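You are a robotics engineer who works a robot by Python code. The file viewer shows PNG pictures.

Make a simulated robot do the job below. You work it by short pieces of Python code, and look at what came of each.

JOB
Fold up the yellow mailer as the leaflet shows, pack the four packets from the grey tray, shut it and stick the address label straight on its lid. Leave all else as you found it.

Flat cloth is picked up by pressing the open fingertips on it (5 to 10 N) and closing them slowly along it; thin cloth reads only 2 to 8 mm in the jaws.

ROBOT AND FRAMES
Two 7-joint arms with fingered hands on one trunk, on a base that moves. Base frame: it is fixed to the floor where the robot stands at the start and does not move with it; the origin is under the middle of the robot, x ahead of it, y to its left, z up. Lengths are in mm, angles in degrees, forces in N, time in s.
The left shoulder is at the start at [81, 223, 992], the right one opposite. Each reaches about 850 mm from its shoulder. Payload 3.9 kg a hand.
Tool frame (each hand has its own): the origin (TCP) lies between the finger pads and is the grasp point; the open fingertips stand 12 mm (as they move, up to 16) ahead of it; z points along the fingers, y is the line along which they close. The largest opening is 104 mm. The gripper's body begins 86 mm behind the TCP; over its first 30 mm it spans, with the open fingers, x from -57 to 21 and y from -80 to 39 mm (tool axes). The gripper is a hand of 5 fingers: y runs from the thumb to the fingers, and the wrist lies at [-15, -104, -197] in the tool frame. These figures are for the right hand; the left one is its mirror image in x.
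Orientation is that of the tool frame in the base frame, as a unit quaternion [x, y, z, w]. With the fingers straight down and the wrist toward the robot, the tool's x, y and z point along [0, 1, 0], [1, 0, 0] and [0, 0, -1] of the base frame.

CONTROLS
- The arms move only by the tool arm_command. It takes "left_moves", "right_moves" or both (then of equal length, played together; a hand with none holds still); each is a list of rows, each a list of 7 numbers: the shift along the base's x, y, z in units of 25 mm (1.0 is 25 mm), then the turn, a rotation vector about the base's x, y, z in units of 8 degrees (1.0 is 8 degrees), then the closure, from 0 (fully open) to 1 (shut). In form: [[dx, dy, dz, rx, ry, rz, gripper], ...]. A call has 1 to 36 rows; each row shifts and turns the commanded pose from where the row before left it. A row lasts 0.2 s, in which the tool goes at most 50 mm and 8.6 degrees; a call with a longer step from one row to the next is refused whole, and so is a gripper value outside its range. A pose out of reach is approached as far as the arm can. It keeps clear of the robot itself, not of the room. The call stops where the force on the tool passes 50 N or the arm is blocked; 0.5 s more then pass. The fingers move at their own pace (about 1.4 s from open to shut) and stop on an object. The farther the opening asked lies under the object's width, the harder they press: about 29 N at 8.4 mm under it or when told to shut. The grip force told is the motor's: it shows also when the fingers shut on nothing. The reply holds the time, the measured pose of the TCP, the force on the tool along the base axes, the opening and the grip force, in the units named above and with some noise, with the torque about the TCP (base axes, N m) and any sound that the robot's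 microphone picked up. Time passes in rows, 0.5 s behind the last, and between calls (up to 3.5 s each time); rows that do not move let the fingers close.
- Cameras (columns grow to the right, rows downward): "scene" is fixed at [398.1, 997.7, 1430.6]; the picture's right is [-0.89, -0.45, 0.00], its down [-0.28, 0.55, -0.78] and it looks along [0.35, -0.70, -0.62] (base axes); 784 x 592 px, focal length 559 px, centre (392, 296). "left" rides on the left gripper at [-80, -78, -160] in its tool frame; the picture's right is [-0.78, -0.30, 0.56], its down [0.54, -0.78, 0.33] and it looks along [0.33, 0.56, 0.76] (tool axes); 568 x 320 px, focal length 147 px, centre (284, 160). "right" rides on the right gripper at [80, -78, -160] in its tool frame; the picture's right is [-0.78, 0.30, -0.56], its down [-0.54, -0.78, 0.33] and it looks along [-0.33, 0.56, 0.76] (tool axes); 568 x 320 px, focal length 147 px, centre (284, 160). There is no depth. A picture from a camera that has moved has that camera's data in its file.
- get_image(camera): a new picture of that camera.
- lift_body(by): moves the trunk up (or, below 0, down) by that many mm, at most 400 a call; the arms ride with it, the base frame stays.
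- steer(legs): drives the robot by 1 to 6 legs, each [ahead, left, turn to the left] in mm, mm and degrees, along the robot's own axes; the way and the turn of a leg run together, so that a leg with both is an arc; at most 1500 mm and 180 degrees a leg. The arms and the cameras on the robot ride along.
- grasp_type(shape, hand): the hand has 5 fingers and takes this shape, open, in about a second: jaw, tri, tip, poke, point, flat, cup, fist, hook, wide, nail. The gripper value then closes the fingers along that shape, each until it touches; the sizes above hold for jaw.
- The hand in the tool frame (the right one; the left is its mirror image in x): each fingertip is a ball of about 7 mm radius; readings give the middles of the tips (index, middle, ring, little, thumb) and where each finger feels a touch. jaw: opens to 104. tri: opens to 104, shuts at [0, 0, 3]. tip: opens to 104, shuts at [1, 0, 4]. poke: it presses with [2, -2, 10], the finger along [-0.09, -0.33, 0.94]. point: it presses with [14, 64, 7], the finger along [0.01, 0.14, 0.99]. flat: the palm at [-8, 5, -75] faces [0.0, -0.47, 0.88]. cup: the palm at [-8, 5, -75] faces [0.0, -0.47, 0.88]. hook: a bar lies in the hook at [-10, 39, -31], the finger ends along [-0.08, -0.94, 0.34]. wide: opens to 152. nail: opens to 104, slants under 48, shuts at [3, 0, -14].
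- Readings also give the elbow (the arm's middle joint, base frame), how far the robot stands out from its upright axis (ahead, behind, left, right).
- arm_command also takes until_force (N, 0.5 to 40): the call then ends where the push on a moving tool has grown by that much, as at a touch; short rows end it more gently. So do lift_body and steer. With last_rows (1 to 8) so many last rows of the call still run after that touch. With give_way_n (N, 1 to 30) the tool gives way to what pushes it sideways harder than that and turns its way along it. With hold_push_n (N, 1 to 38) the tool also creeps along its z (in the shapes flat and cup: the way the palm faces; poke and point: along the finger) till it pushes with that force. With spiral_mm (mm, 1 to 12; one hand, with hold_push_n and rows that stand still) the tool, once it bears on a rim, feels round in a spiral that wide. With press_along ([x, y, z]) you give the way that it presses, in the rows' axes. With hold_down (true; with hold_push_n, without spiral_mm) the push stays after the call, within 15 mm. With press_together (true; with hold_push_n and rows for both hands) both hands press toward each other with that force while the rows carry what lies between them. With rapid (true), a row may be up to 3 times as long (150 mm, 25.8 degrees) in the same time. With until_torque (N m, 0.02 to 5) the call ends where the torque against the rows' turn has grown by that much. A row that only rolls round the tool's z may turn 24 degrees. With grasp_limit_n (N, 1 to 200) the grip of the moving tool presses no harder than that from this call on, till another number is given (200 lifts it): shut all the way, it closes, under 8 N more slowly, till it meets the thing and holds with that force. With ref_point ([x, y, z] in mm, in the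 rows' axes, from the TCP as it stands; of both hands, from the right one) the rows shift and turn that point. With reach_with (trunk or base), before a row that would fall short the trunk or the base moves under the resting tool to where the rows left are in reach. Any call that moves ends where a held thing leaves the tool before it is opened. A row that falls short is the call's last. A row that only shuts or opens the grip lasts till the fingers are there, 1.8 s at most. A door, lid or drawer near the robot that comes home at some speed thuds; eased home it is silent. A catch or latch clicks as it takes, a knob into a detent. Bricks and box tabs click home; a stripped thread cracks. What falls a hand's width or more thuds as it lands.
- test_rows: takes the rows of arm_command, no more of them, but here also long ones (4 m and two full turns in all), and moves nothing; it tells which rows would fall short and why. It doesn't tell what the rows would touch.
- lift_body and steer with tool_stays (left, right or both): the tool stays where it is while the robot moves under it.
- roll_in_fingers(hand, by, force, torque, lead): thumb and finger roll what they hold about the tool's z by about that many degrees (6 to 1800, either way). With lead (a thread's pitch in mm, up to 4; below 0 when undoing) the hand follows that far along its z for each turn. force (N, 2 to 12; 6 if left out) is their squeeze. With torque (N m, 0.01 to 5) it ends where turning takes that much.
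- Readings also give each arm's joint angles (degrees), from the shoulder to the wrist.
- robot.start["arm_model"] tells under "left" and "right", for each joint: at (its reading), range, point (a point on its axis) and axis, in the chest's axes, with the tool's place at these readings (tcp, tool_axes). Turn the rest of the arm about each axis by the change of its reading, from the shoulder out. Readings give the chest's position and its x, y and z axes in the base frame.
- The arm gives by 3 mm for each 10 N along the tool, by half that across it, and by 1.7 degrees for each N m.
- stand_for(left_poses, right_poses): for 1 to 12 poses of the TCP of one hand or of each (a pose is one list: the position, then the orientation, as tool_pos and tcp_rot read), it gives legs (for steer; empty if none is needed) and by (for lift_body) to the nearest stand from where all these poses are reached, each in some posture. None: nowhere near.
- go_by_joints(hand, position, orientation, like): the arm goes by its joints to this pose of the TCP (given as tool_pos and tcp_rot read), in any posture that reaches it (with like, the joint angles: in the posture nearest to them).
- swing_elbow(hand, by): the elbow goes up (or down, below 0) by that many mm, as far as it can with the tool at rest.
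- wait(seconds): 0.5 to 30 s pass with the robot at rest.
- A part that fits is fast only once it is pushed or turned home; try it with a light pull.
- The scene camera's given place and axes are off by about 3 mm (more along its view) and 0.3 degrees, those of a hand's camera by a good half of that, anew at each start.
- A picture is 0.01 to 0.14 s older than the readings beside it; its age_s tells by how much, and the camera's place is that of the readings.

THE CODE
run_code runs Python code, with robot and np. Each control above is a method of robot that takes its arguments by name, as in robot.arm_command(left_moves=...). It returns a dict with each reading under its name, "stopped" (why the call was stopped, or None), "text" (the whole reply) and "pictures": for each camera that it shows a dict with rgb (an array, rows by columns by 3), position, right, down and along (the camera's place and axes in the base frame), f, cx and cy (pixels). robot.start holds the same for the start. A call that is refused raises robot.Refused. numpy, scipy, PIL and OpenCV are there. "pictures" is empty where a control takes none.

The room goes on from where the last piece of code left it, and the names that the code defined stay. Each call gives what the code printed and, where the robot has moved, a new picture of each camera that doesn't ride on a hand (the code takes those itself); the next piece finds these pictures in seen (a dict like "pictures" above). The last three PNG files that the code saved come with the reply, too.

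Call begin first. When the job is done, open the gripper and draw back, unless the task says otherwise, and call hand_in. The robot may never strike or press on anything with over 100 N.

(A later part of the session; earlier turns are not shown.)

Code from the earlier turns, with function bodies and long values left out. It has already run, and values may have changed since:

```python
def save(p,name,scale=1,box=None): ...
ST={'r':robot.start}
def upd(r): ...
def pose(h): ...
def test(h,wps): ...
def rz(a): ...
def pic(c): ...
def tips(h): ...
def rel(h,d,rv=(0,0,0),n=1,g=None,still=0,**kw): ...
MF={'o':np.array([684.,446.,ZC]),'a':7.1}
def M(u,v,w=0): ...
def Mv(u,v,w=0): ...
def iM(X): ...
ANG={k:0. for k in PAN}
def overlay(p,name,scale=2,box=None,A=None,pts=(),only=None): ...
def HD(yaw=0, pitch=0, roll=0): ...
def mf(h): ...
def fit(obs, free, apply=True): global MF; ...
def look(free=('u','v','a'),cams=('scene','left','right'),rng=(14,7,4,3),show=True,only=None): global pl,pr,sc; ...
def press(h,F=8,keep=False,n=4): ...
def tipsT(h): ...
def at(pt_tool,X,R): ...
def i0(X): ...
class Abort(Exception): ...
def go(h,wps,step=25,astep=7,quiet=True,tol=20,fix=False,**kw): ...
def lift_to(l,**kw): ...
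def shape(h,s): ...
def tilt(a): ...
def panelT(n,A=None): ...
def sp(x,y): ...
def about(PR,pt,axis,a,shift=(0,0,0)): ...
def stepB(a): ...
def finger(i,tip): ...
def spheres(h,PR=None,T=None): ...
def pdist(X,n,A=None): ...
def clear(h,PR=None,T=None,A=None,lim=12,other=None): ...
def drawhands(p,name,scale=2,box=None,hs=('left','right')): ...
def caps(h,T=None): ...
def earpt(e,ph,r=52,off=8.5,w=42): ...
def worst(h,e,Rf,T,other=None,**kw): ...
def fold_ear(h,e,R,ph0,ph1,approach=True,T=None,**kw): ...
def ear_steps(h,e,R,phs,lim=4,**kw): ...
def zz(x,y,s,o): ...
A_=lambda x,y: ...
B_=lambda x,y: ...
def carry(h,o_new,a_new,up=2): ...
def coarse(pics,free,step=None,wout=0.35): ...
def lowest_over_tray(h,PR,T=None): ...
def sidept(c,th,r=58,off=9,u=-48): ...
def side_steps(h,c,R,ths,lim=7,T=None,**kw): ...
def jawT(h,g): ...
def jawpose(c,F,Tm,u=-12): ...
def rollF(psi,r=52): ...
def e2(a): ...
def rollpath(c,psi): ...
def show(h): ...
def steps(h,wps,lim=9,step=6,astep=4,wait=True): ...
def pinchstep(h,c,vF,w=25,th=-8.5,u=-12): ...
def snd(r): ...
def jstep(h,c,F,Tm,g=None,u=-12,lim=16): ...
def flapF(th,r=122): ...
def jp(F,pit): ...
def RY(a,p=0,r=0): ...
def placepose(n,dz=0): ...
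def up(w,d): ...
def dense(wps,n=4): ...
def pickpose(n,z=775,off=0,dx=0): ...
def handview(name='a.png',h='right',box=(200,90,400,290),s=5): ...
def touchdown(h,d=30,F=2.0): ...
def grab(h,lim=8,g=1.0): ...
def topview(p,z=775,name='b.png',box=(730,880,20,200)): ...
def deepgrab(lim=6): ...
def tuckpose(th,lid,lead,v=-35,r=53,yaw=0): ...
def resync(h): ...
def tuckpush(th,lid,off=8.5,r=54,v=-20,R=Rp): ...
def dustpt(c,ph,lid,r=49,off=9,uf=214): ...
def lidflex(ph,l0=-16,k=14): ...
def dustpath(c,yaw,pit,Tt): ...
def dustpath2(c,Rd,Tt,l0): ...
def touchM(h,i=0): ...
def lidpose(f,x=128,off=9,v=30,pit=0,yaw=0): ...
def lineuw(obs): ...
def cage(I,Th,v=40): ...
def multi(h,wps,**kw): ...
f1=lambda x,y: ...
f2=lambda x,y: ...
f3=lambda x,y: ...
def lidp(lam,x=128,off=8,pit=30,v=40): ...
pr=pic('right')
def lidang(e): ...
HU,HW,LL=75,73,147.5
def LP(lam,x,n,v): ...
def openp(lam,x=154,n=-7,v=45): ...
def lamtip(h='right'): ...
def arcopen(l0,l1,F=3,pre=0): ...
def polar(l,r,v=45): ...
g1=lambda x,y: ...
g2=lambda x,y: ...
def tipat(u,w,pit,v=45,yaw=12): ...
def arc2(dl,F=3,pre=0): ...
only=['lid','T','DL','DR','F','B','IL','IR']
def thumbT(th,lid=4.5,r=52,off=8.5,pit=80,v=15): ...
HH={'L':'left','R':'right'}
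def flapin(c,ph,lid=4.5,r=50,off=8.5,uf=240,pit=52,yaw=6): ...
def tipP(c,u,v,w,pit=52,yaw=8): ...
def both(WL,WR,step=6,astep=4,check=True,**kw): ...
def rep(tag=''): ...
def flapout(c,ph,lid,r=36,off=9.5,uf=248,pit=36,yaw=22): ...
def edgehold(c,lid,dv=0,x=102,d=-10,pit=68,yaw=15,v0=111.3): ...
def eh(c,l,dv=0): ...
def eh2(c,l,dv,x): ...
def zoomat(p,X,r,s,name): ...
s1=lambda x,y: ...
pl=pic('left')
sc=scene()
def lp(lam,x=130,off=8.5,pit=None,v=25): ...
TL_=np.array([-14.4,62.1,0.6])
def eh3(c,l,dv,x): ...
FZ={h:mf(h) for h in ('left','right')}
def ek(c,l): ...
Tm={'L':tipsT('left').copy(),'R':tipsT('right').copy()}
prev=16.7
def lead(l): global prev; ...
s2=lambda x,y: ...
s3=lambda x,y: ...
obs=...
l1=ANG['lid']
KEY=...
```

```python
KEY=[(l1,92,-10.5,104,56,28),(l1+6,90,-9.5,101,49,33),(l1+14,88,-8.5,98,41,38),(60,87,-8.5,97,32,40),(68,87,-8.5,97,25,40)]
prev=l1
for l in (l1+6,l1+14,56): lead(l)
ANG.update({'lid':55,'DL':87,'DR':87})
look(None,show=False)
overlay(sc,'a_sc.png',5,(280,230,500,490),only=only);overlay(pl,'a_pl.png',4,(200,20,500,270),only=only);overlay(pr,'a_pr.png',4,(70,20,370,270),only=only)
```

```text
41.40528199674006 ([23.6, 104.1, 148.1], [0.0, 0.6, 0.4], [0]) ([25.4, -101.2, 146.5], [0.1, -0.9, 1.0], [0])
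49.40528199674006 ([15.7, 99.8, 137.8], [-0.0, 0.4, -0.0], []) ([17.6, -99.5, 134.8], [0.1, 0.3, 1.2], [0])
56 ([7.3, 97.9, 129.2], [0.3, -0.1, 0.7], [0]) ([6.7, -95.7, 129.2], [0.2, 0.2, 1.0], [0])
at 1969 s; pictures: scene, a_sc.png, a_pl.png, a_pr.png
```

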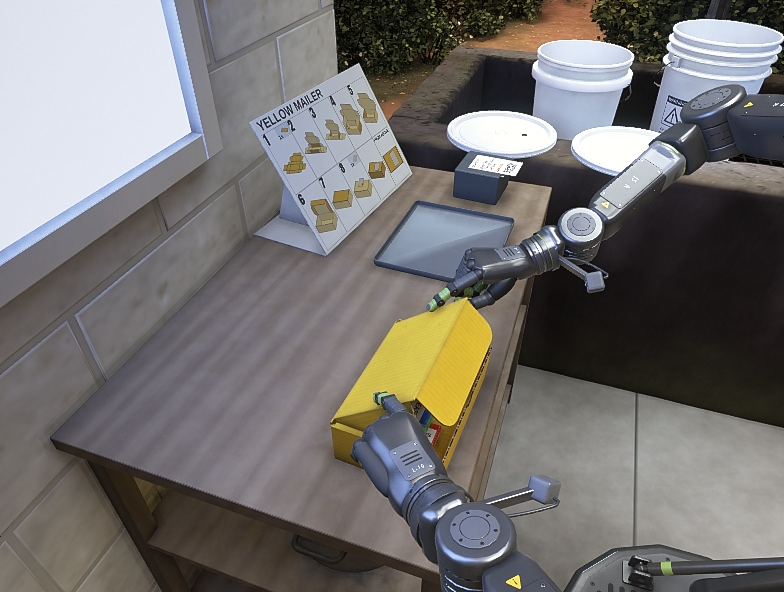

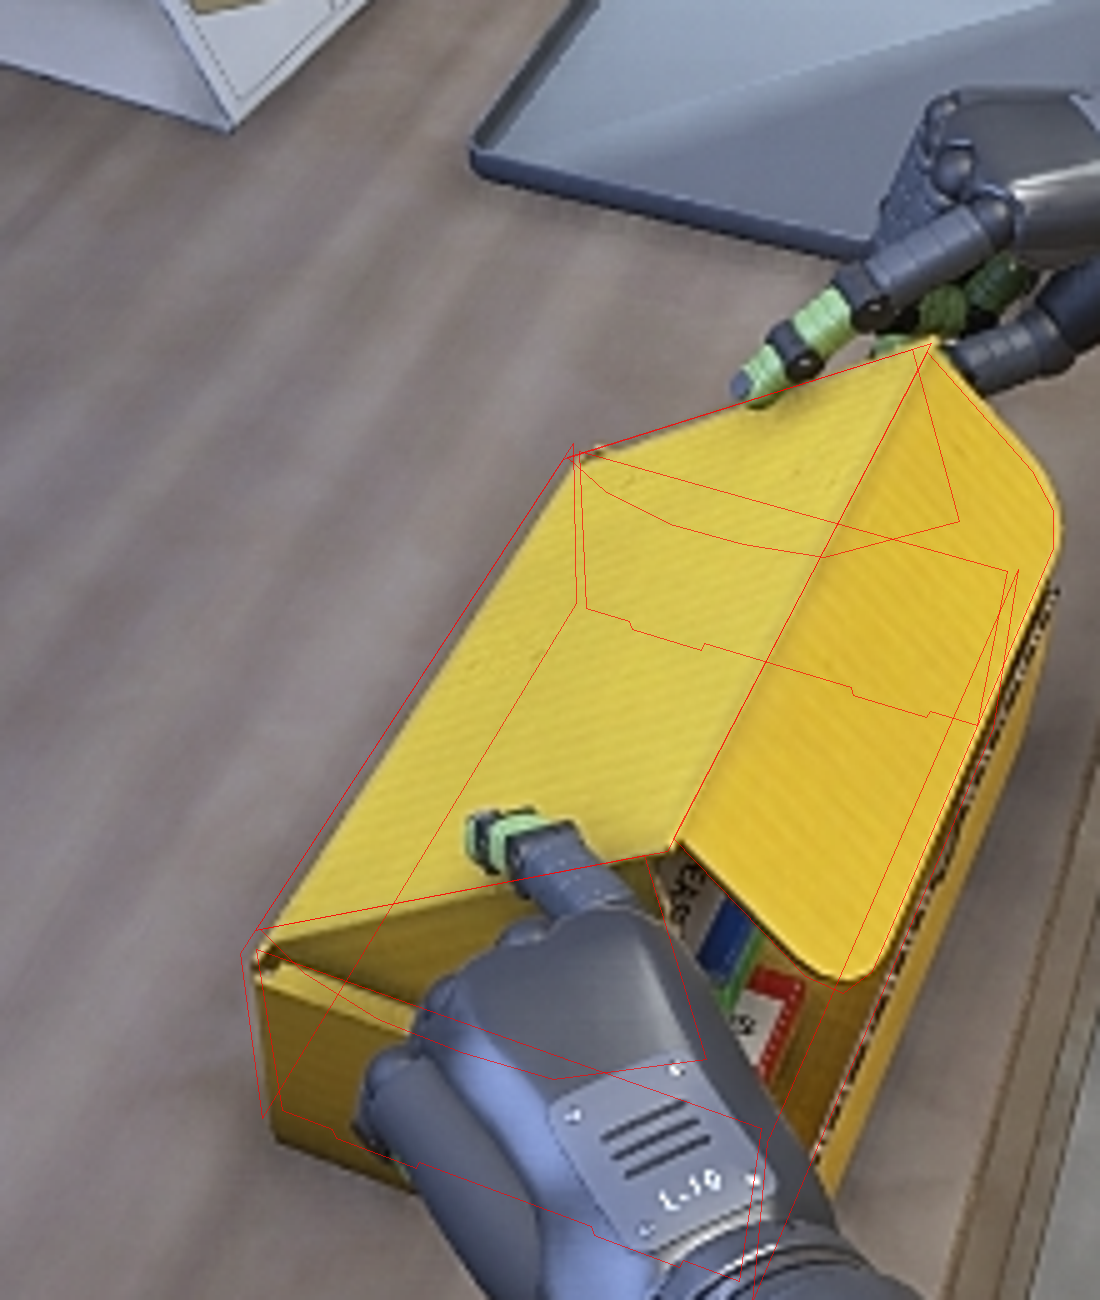

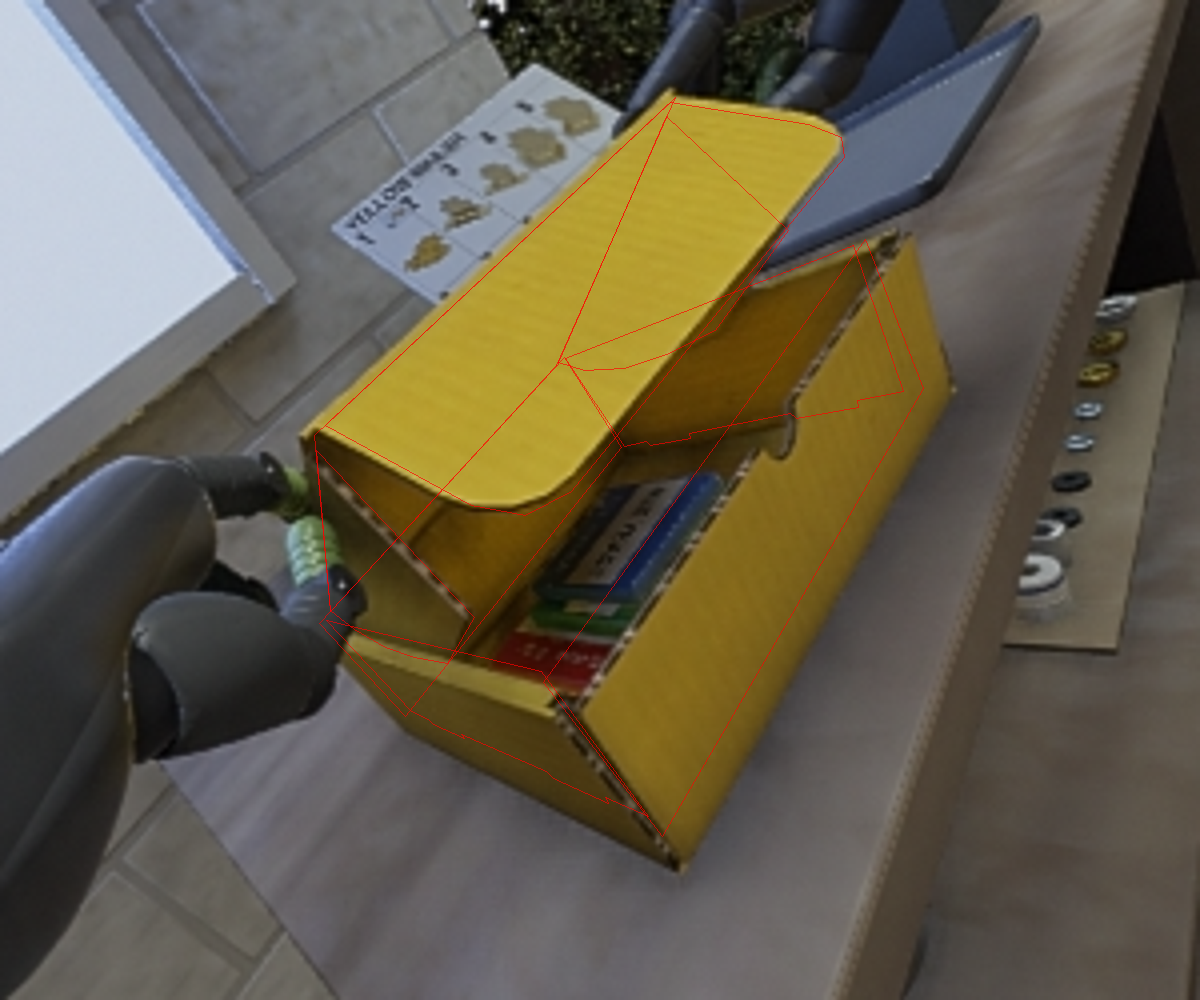

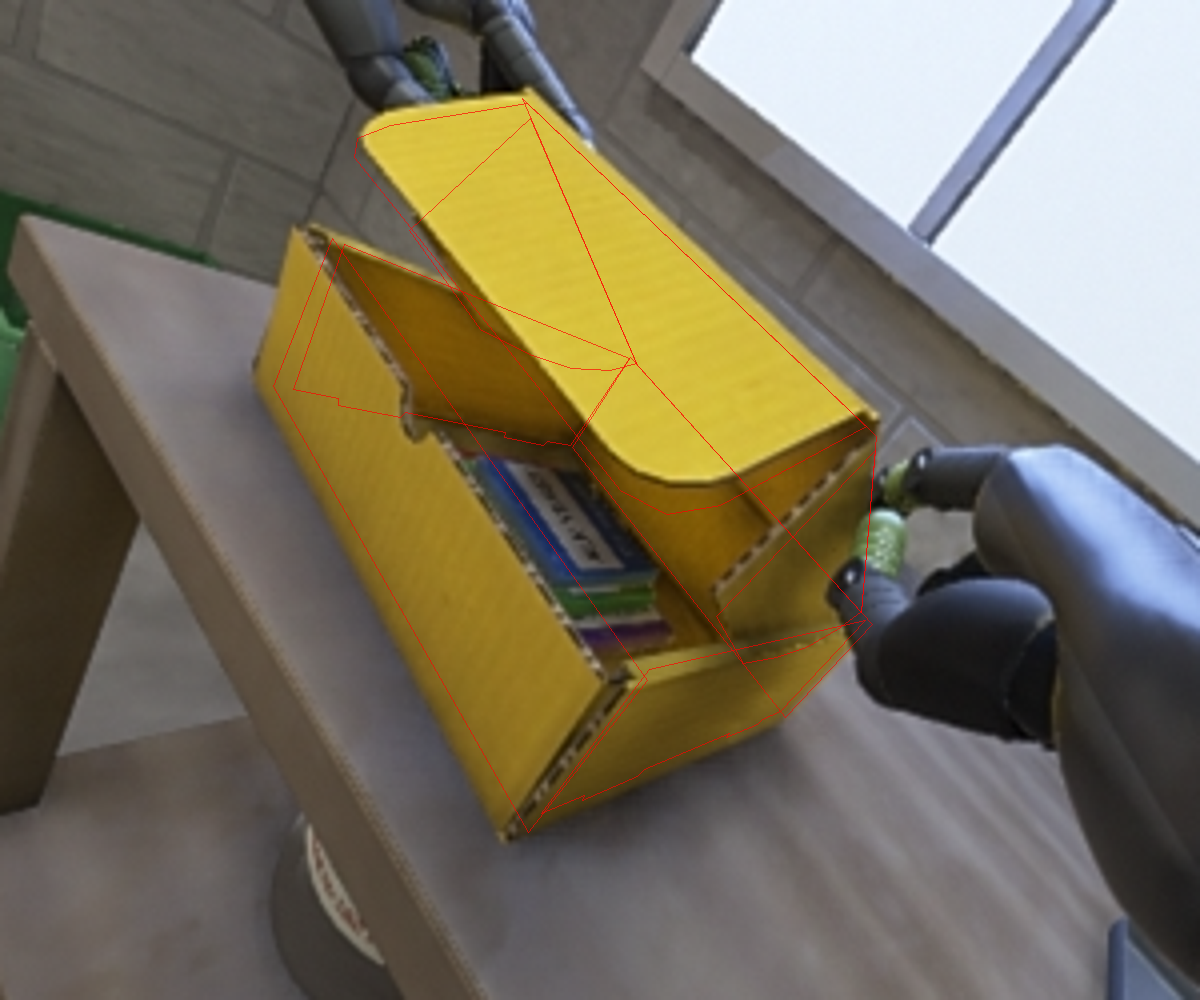

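```python
MF['o']=MF['o']+rz(MF['a']).apply([-7,0,0])
KEY=[(52,83,-8.5,97,36,39),(60,82,-8.5,97,30,40),(68,82,-8.5,97,24,40)]
prev=52
for l in (59,66): lead(l)
W={}
for c in 'LR':
    s=1 if c=='L' else -1;P_,R_=pose(HH[c]);W[c]=[(P_+Mv(8,0,20),R_),(P_+Mv(14,s*10,40),R_),(P_+Mv(10,s*50,55),R_)]
both(W['L'],W['R'],step=4);upd(robot.wait(seconds=3))
both(*[[tipP(c,-65,165,190,45,20)] for c in 'LR'],step=10);upd(robot.wait(seconds=1))
ANG.update({'lid':58})
look(None,show=False)
overlay(sc,'a_sc.png',5,(300,250,520,490),only=only);overlay(pl,'a_pl.png',4,(200,40,500,290),only=only);overlay(pr,'a_pr.png',4,(70,40,370,290),only=only)
```

```text
59 ([11.2, 98.3, 121.7], [0.8, -0.2, 1.4], [0]) ([11.6, -97.5, 123.4], [0.1, 0.3, 0.5], [0])
66 ([6.7, 97.6, 114.9], [-0.1, 0.3, 0.3], []) ([4.9, -97.2, 114.0], [0.5, 0.5, 1.7], [0])
at 1987 s; pictures: scene, a_sc.png, a_pl.png, a_pr.png
```

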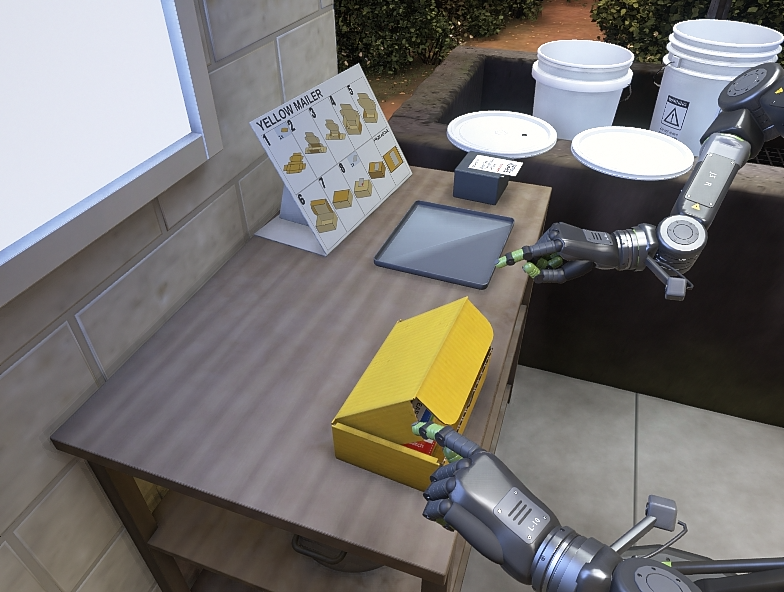

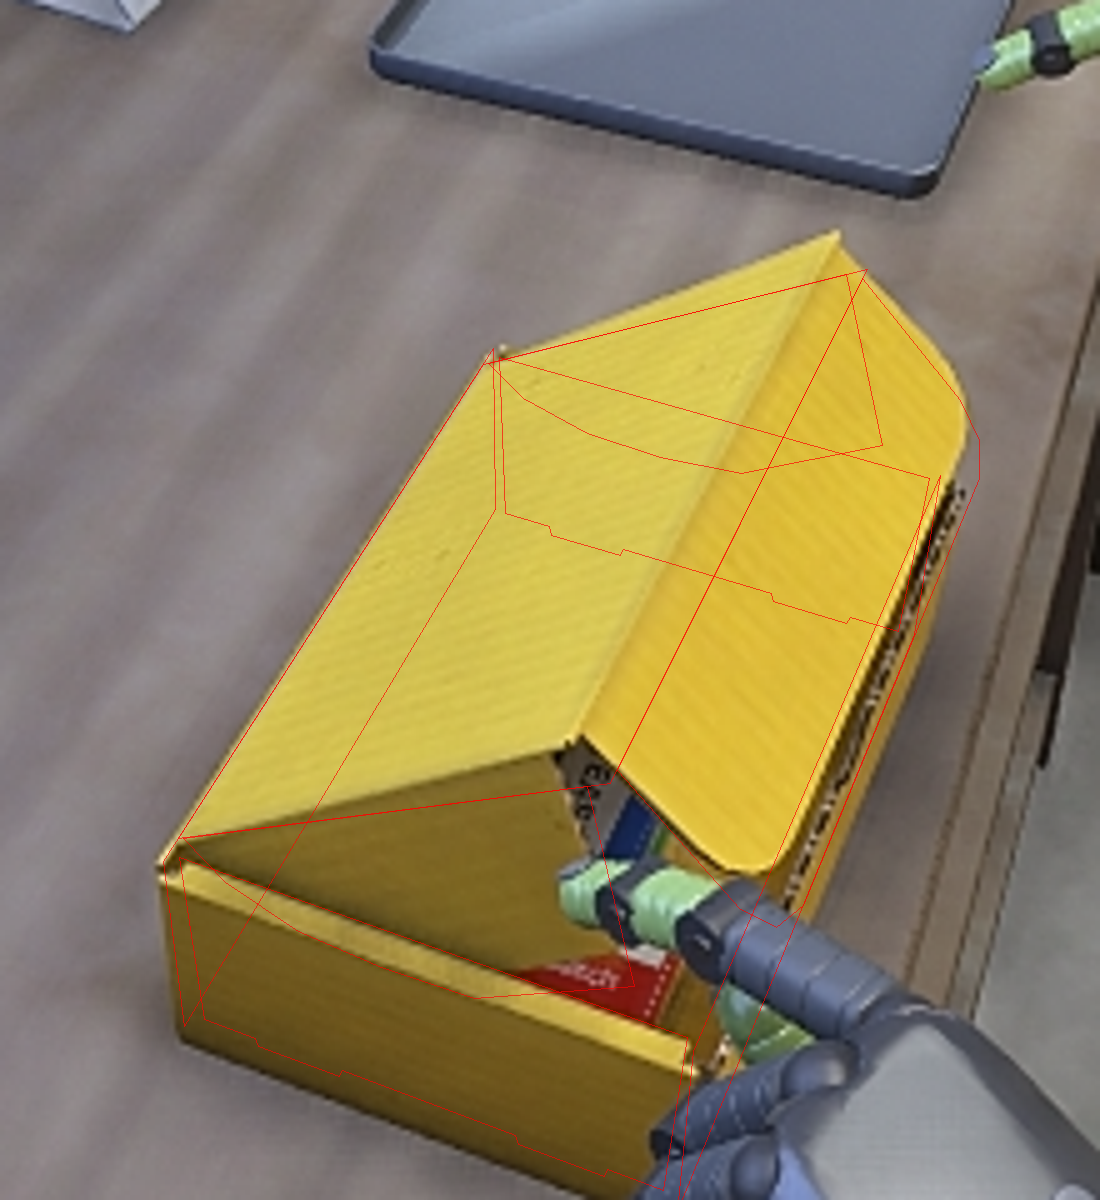

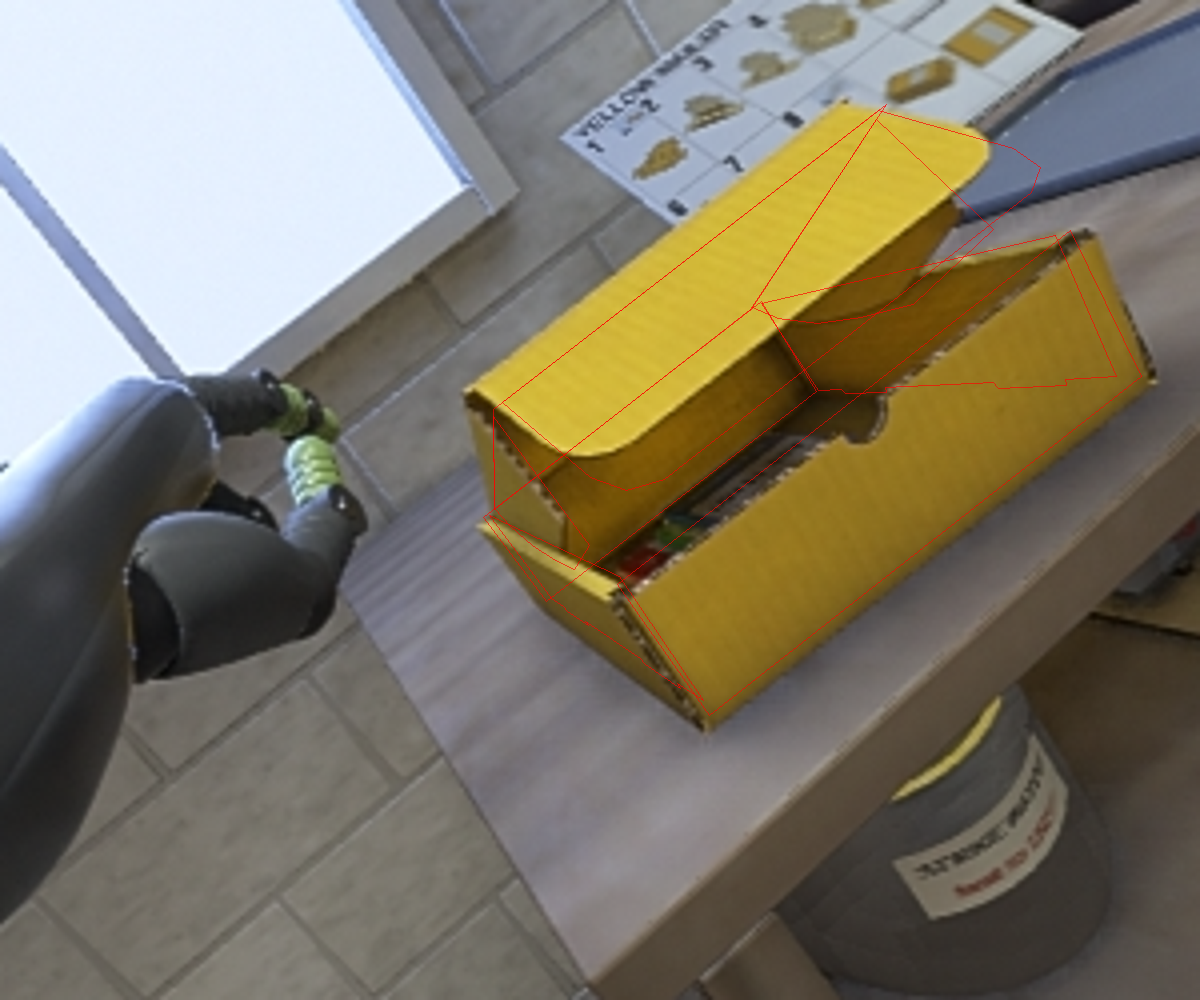

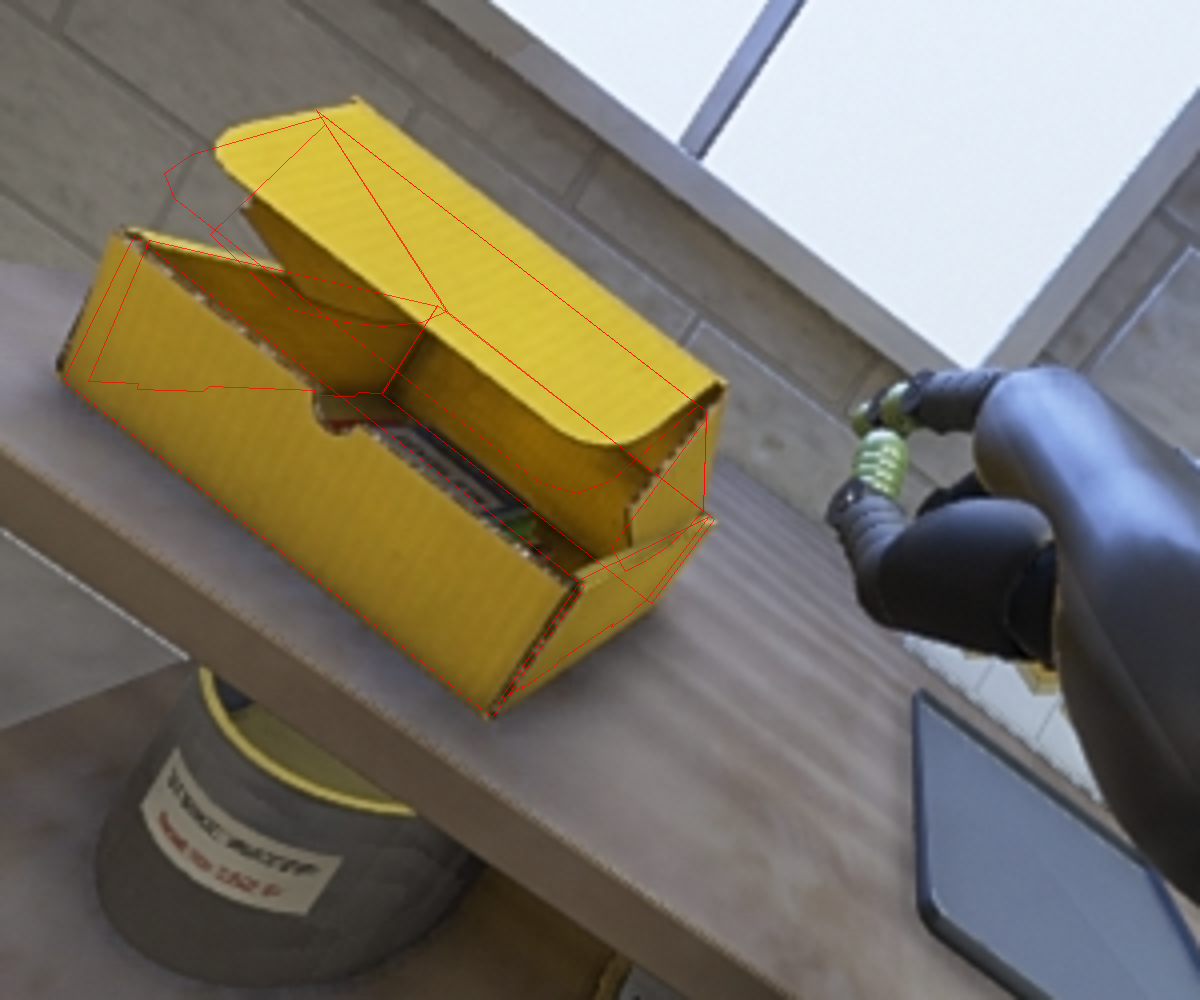

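```python
s1=lambda x,y:(300+x/5,250+y/5);s2=lambda x,y:(200+x/4,40+y/4);s3=lambda x,y:(70+x/4,40+y/4)
ANG.update({'lid':50})
obs=[(sc,'lid',291,105.5,*s1(572,742)),(sc,'lid',291,-105.5,*s1(836,232)),(sc,'base',74,117.5,*s1(180,1040)),(pl,'base',-75,117.5,*s2(707,730)),(pr,'base',-75,-117.5,*s3(491,718)),(pl,'lid',291,105.5,*s2(466,392)),(pr,'lid',291,-105.5,*s3(726,382)),(pl,'base',-75,-117.5,*s2(1154,382)),(pr,'base',-75,117.5,*s3(58,373))]
fit(obs,['u','v','a','lid']);print(MF,i0(MF['o']))
Wp={c:[tipP(c,-112,145,150,32,18),tipP(c,-108,135,60,32,18),tipP(c,-102,102,42,32,18)] for c in 'LR'}
for c in 'LR': print(test(HH[c],Wp[c])[:200],[clear(HH[c],w,tipsT(HH[c]),lim=15) for w in Wp[c]])
both(Wp['L'],Wp['R'],step=15);upd(robot.wait(seconds=1));FZ={h:mf(h) for h in ('left','right')};rep()
W0={c:tipP(c,-85,102,42,32,18) for c in 'LR'}
MF['o']=MF['o']+rz(MF['a']).apply([45,0,0]);MF['a']+=5
both(*[[W0[c],tipP(c,-85,102,42,32,18)] for c in 'LR'],step=3);upd(robot.wait(seconds=1));rep()
both(*[[tipP(c,-108,110,48,32,18),tipP(c,-112,145,130,35,18),tipP(c,-65,165,190,45,20)] for c in 'LR'],step=12);upd(robot.wait(seconds=1))
look(None,show=False)
overlay(sc,'a_sc.png',5,(280,250,500,490),only=only);overlay(pl,'a_pl.png',4,(200,40,500,290),only=only);overlay(pr,'a_pr.png',4,(70,40,370,290),only=only)
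```

```text
fit {'u': -0.6, 'v': 2.0, 'a': -0.2, 'lid': 51.6} res [ 0.  -0.1  1.  -0.  -0.7  0.2 -1.6 -1.   0.   0.9 -0.3 -1.   0.2  0.7 -0.7 -1.9 -2.2 -0.2]
{'o': array([616.3, 492. , 762. ]), 'a': np.float64(3.2505255241378146)} [-62.5  53.    0. ]
every row is in reach
left fingertips at the last pose, as now bent (base frame): [[509.0, 588.0, 805.0], [428.0, 634.0, 816.0], [428.0, 650.0, 819.0], [428.0, 662.0, 823.0], [468.0, 595.0, 811.0]] [{}, {}, {}]
every row is in reach
right fingertips at the last pose, as now bent (base frame): [[520.0, 382.0, 804.0], [445.0, 328.0, 815.0], [446.0, 312.0, 819.0], [449.0, 300.0, 822.0], [480.0, 370.0, 810.0]] [{}, {}, {}]
 ([-98.8, 103.7, 44.4], [0.0, 0.0, 0.0], []) ([-102.4, -103.1, 43.2], [0.0, 0.0, 0.0], [])
 ([-88.3, 102.1, 41.1], [-0.2, -0.1, -0.1], [0]) ([-84.1, -105.4, 41.5], [-0.1, -0.2, -0.1], [])
at 2003 s; pictures: scene, a_sc.png, a_pl.png, a_pr.png
```

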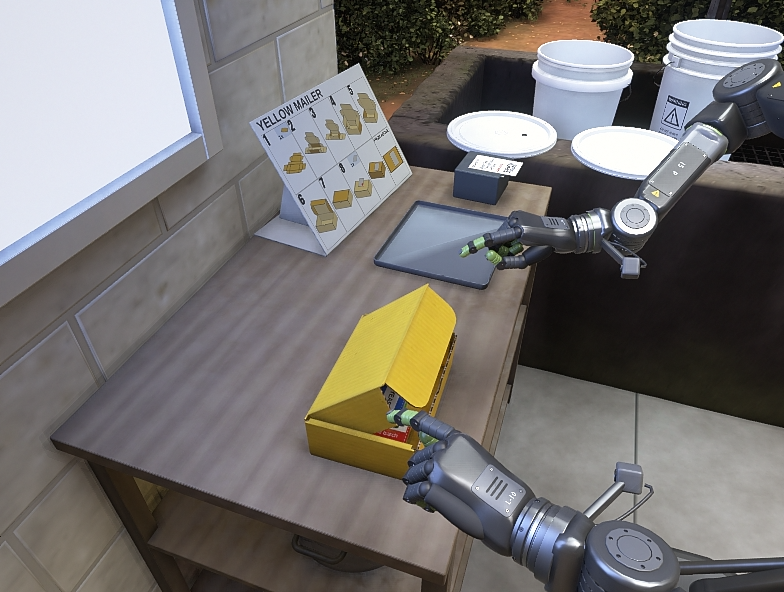

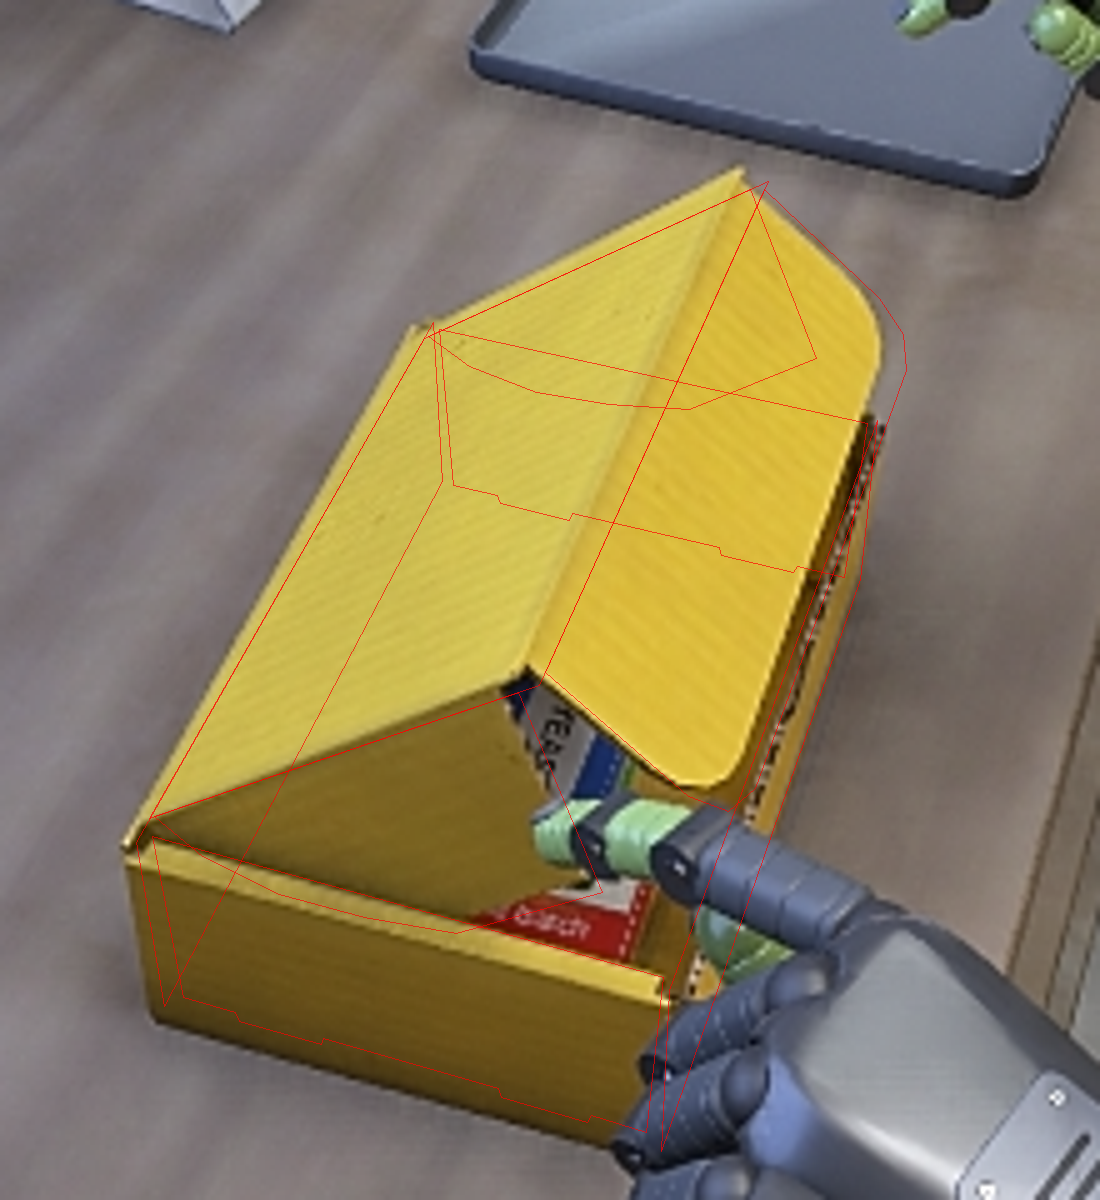

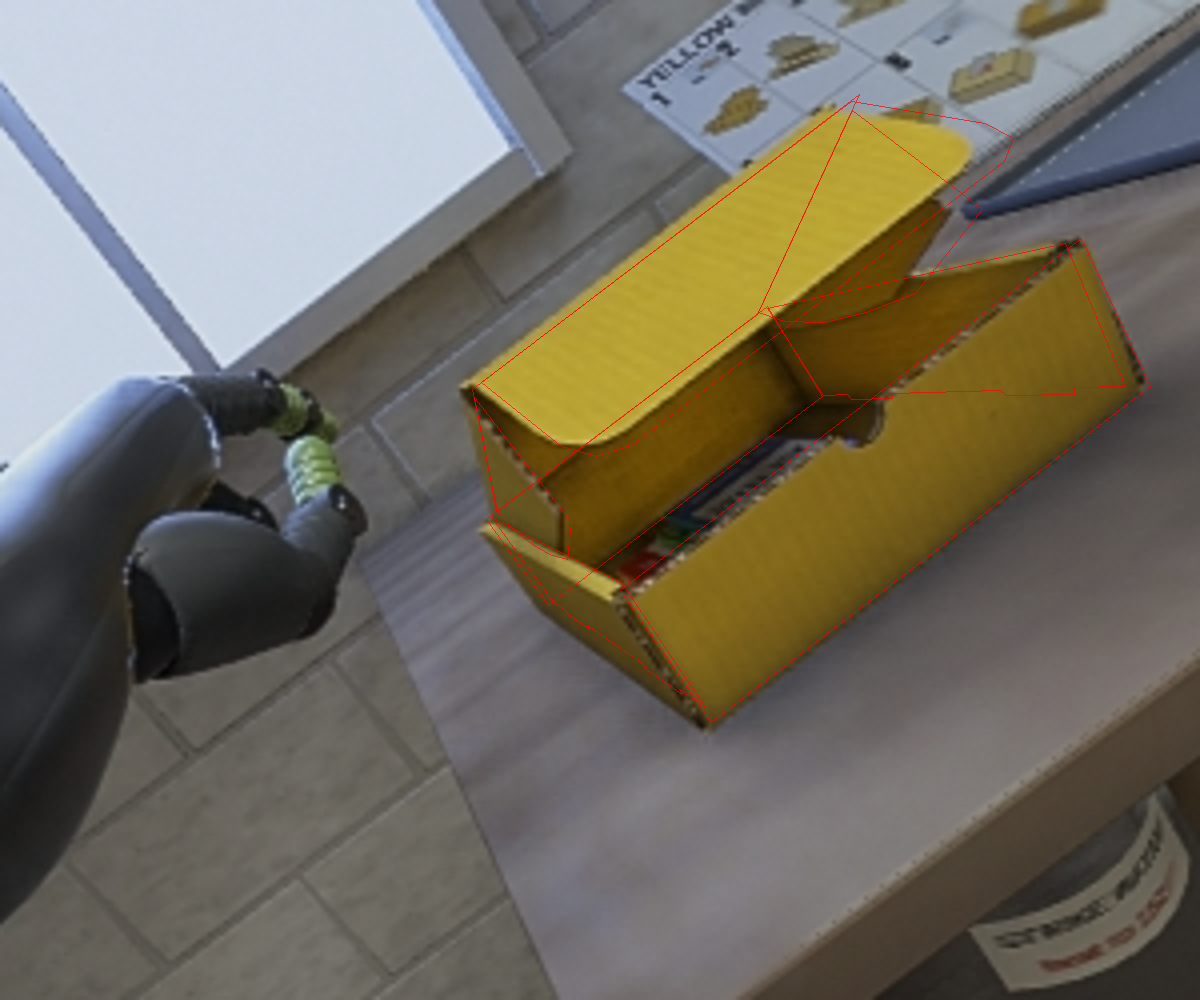

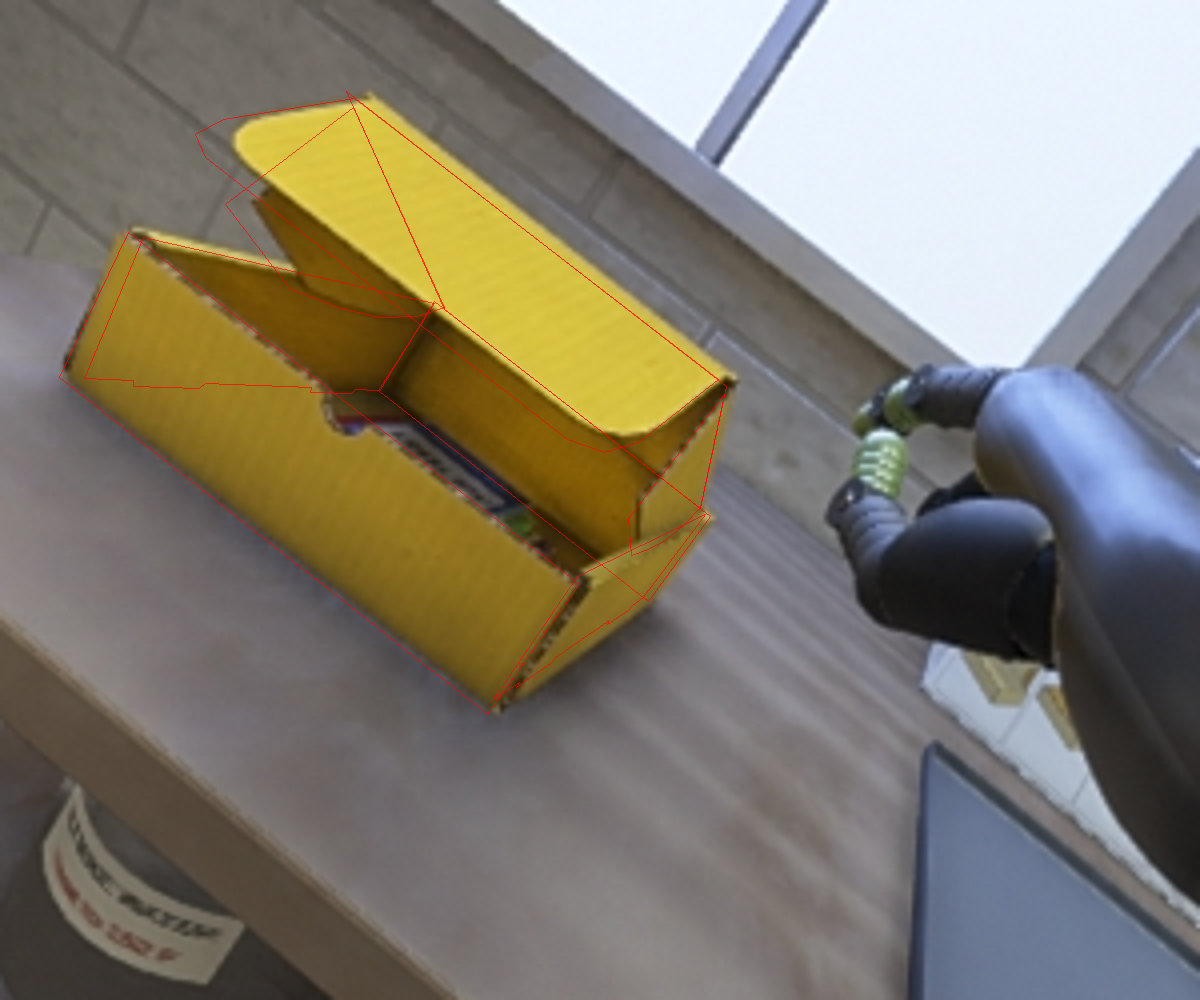

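```python
s1=lambda x,y:(280+x/5,250+y/5)
obs=[(sc,'lid',291,105.5,*s1(521,672)),(sc,'lid',291,-105.5,*s1(741,168)),(sc,'base',74,117.5,*s1(156,1020)),(pl,'base',-75,117.5,*s2(707,729)),(pr,'base',-75,-117.5,*s3(498,712)),(pl,'lid',291,105.5,*s2(461,387)),(pr,'lid',291,-105.5,*s3(734,379)),(pl,'base',-75,-117.5,*s2(1143,387)),(pr,'base',-75,117.5,*s3(64,370))]
fit(obs,['u','v','a','lid']);print(MF,i0(MF['o']))
Rhl=HD(-85,6)
W=[tipP('L',-70,175,160,25,55),at(TL_,M(-52,128,120),Rhl),at(TL_,M(-52,117,86),Rhl)]
for w in dense([pose('left')]+W,3): print(clear('left',w,tipsT('left'),lim=12),end=' ')
go('left',W,step=15,fix=True);show('left');print(ST['r']['left_joint angles'])
press('left',12,keep=True,n=8)
shape('right','tip');rel('right',(0,0,0),g=0.3,still=4);Tp=tipsT('right');print(Tp[[0,4]])
TI=np.array([-0.3,42.9,4.1])
W=[up(lp(44,off=12,v=35),50),lp(44,off=14,v=35)]+[lp(l,v=35) for l in (41,35,30)]
print(test('right',W)[:200])
for l,w in zip((41,41,41,35,30),W): print(l,iM(w[0]+w[1].apply(Tp[[0,4]])).round().tolist(),clear('right',w,Tp,{'lid':91-l},lim=12,other=spheres('left')))
```

```text
fit {'u': 3.2, 'v': 1.5, 'a': 0.8, 'lid': 49.8} res [-0.5  0.3  0.4  0.1 -1.2  0.4 -1.1 -0.3  0.5  0.6  0.4 -0.7  0.3  0.   0.  -1.2 -2.5  0.5]
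{'o': array([664.1, 496.5, 762. ]), 'a': np.float64(9.03144999372279)} [-14.5  51.6   0. ]
{} {} {} {} {} {'DL:t0': 10} {'DL:t0': 5} {'DL:t0': 1, 'DL:f0': 7} {'DL:t0': 0, 'DL:f0': 2, 'PL:t0': 6, 'SL:t0': 8, 'IL:t0': 8, 'eFL:t0': 12} idx [-50. 116.  87.] ring [-20. 197. 139.] th [-59. 151. 109.] F [ 0.4  0.5 -0.6] touch [] [] 
[87.7, 32.4, -114.2, 60.3, -31.0, 51.1, 94.4]
left tip [-52.3 114.9  77.4] tcp [-44.  178.6  68.1] F [0.  1.6 8.4] touch [[-13.9, 62.8, 2.7], None, None, None, None] stop  {}
[[  0.6  42.8   4.8]
 [  0.6 -44.2   3. ]]
every row is in reach
right fingertips at the last pose, as now bent (base frame): [[625.0, 526.0, 907.0], [565.0, 508.0, 937.0], [561.0, 491.0, 943.0], [559.0, 480.0, 949.0], [544.0, 514.0, 876.0]]
41 [[-10.0, 36.0, 221.0], [-95.0, 36.0, 204.0]] {'hands:t4/f0': 116}
41 [[-9.0, 36.0, 173.0], [-94.0, 36.0, 156.0]] {'lid:t0': 11, 'hands:t4/f0': 92}
41 [[-17.0, 36.0, 164.0], [-102.0, 36.0, 144.0]] {'lid:t0': -1, 'T:t0': 8, 'hands:t4/f0': 91}
35 [[-26.0, 36.0, 154.0], [-110.0, 36.0, 128.0]] {'lid:t0': -1, 'T:t0': 9, 'hands:t0/f0': 86}
30 [[-33.0, 36.0, 145.0], [-115.0, 36.0, 114.0]] {'lid:t0': -1, 'T:t0': 9, 'hands:t0/f0': 81}
at 2014 s; pictures: scene
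```

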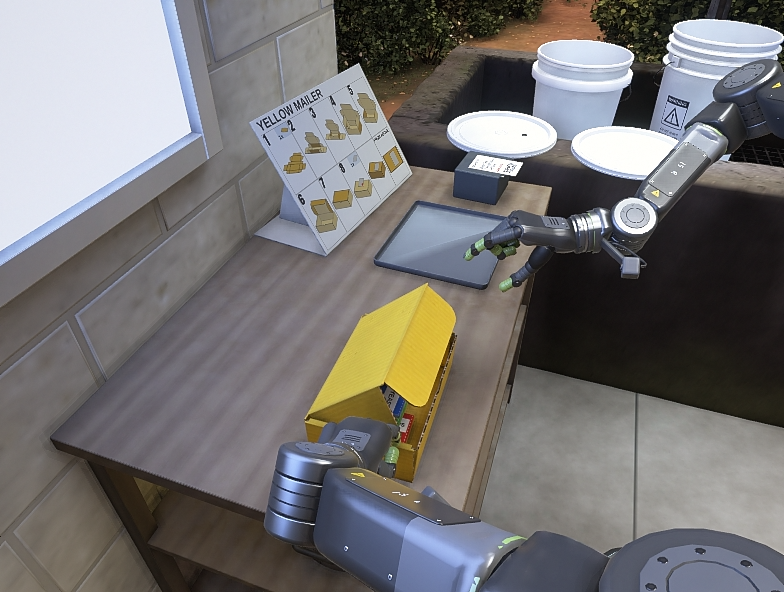

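```python
rel('right',(0,0,0),g=0.515,still=6);Tp=np.mean([np.array(upd(robot.wait(seconds=0.5))['right_fingertips']) for i in range(6)],0);print(Tp[[0,4]])
DD=np.linalg.norm((Tp[0]-Tp[4])[1:]);print(DD)
from scipy.optimize import brentq
def cg(lam,th,r=47,offI=8.5,offT=8.5,v=35):
    l=np.radians(lam);E=np.array([HU-LL*np.cos(l),HW+LL*np.sin(l)]);a=np.radians(th-lam)
    T=E+r*np.array([-np.cos(a),-np.sin(a)])+offT*np.array([-np.sin(a),np.cos(a)])
    I=lambda x:np.array([HU-x*np.cos(l)+offI*np.sin(l),HW+x*np.sin(l)+offI*np.cos(l)])
    x=brentq(lambda x:np.linalg.norm(I(x)-T)-DD,60,160);d=I(x)-T;d0=(Tp[0]-Tp[4])
    pit=np.degrees(np.arctan2(d[1],d[0])+np.arctan2(d0[2],d0[1]))
    cg.info=(round(x),round(pit),T.round(1),I(x).round(1),(E+66*np.array([-np.cos(a),-np.sin(a)])).round(1))
    return at(Tp[4],M(T[0],v,T[1]),HD(0,pit))
for lam,th,r in ((43,74,45),(40,80,45),(35,88,47),(30.5,97,48),(29,101,48),(25,102,42)):
    w=cg(lam,th,r);print(lam,th,cg.info,clear('right',w,Tp,{'lid':91-lam,'T':th},lim=10,other=spheres('left')))
W=[up(cg(43,74,45),45),cg(43,74,45)]
go('right',[(pose('right')[0]+Mv(0,90,35),HD(5,30))]+W,step=12,fix=True);upd(robot.wait(seconds=2));F0=mf('right')
def rr(tag=''): print(tag,iM(tips('right')[[0,4]]).round(1).tolist(),(mf('right')-F0).round(2),touchM('right',0),touchM('right',4))
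rr()
for lam,th,r in ((39,81,45),(35,88,47),(30.5,96,48)):
    go('right',[cg(lam,th,r)],step=2,astep=1.5);upd(robot.wait(seconds=2));rr((lam,th))
ANG.update({'lid':91-lam,'T':th});look(None,show=False)
save(sc,'a_sc.png',6,(320,280,500,480));save(pl,'a_pl.png',6,(220,40,360,200));save(pr,'a_pr.png',5,(170,110,370,280))
```

```text
[[ -0.2  32.1   2.9]
 [ -0.3 -32.8   3.3]]
64.90123265393348
43 74 (126, 6, array([-75.8, 157.7]), array([-11.4, 165.1]), array([-89.4, 139.6])) {'lid:t0': 0, 'T:t4': 1, 'hands:t4/f0': 89}
40 80 (124, 12, array([-77.9, 145.4]), array([-14.5, 159.2]), array([-88.6, 125.4])) {'lid:t0': 0, 'T:t4': 1, 'hands:t4/f0': 84}
35 88 (123, 23, array([-80.9, 125.2]), array([-21.3, 150.8]), array([-85.5, 104.9])) {'lid:t0': 0, 'T:t4': 1, 'T:f1': 9, 'lid:f1': 10, 'hands:t4/f0': 77}
30.5 97 (119, 31, array([-79. , 107.2]), array([-23.5, 140.9]), array([-78.4,  87.3])) {'lid:t0': 0, 'T:t4': 1, 'T:f1': 4, 'lid:f1': 5, 'T:t1': 5, 'lid:t1': 6, 'hands:t4/t0': 72}
29 101 (116, 33, array([-76.9, 101.5]), array([-22.4, 136.7]), array([-74.4,  81.7])) {'lid:t0': 0, 'T:f1': 1, 'T:t4': 1, 'lid:f1': 2, 'T:t1': 2, 'lid:t1': 3, 'T:f2': 8, 'lid:f2': 9, 'T:t2': 10, 'hands:t4/t0': 69}
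25 102 (107, 27, array([-76.4,  96.3]), array([-18.7, 126.1]), array([-73.5,  71. ])) {'lid:t0': 0, 'T:t4': 1, 'lid:f1': 2, 'lid:t1': 3, 'T:f1': 3, 'T:t1': 4, 'lid:f2': 5, 'T:f2': 5, 'lid:t2': 6, 'T:t2': 6, 'hands:t4/t0': 68}
 [[-11.6, 34.4, 164.6], [-76.1, 34.6, 157.3]] [0. 0. 0.] None None
(39, 81) [[-18.1, 36.9, 158.4], [-81.3, 36.1, 143.4]] [ 0.4 -0.1  0.4] None None
(35, 88) [[-20.3, 34.2, 151.6], [-80.0, 34.5, 127.5]] [ 0.  -0.2  0.4] None None
(30.5, 96) [[-22.0, 35.7, 144.3], [-78.4, 35.2, 111.2]] [0.3 0.5 5.6] [-23.4  35.5 140.6] [-72.1  36.4 108.2]
at 2040 s; pictures: scene, a_sc.png, a_pl.png, a_pr.png
```

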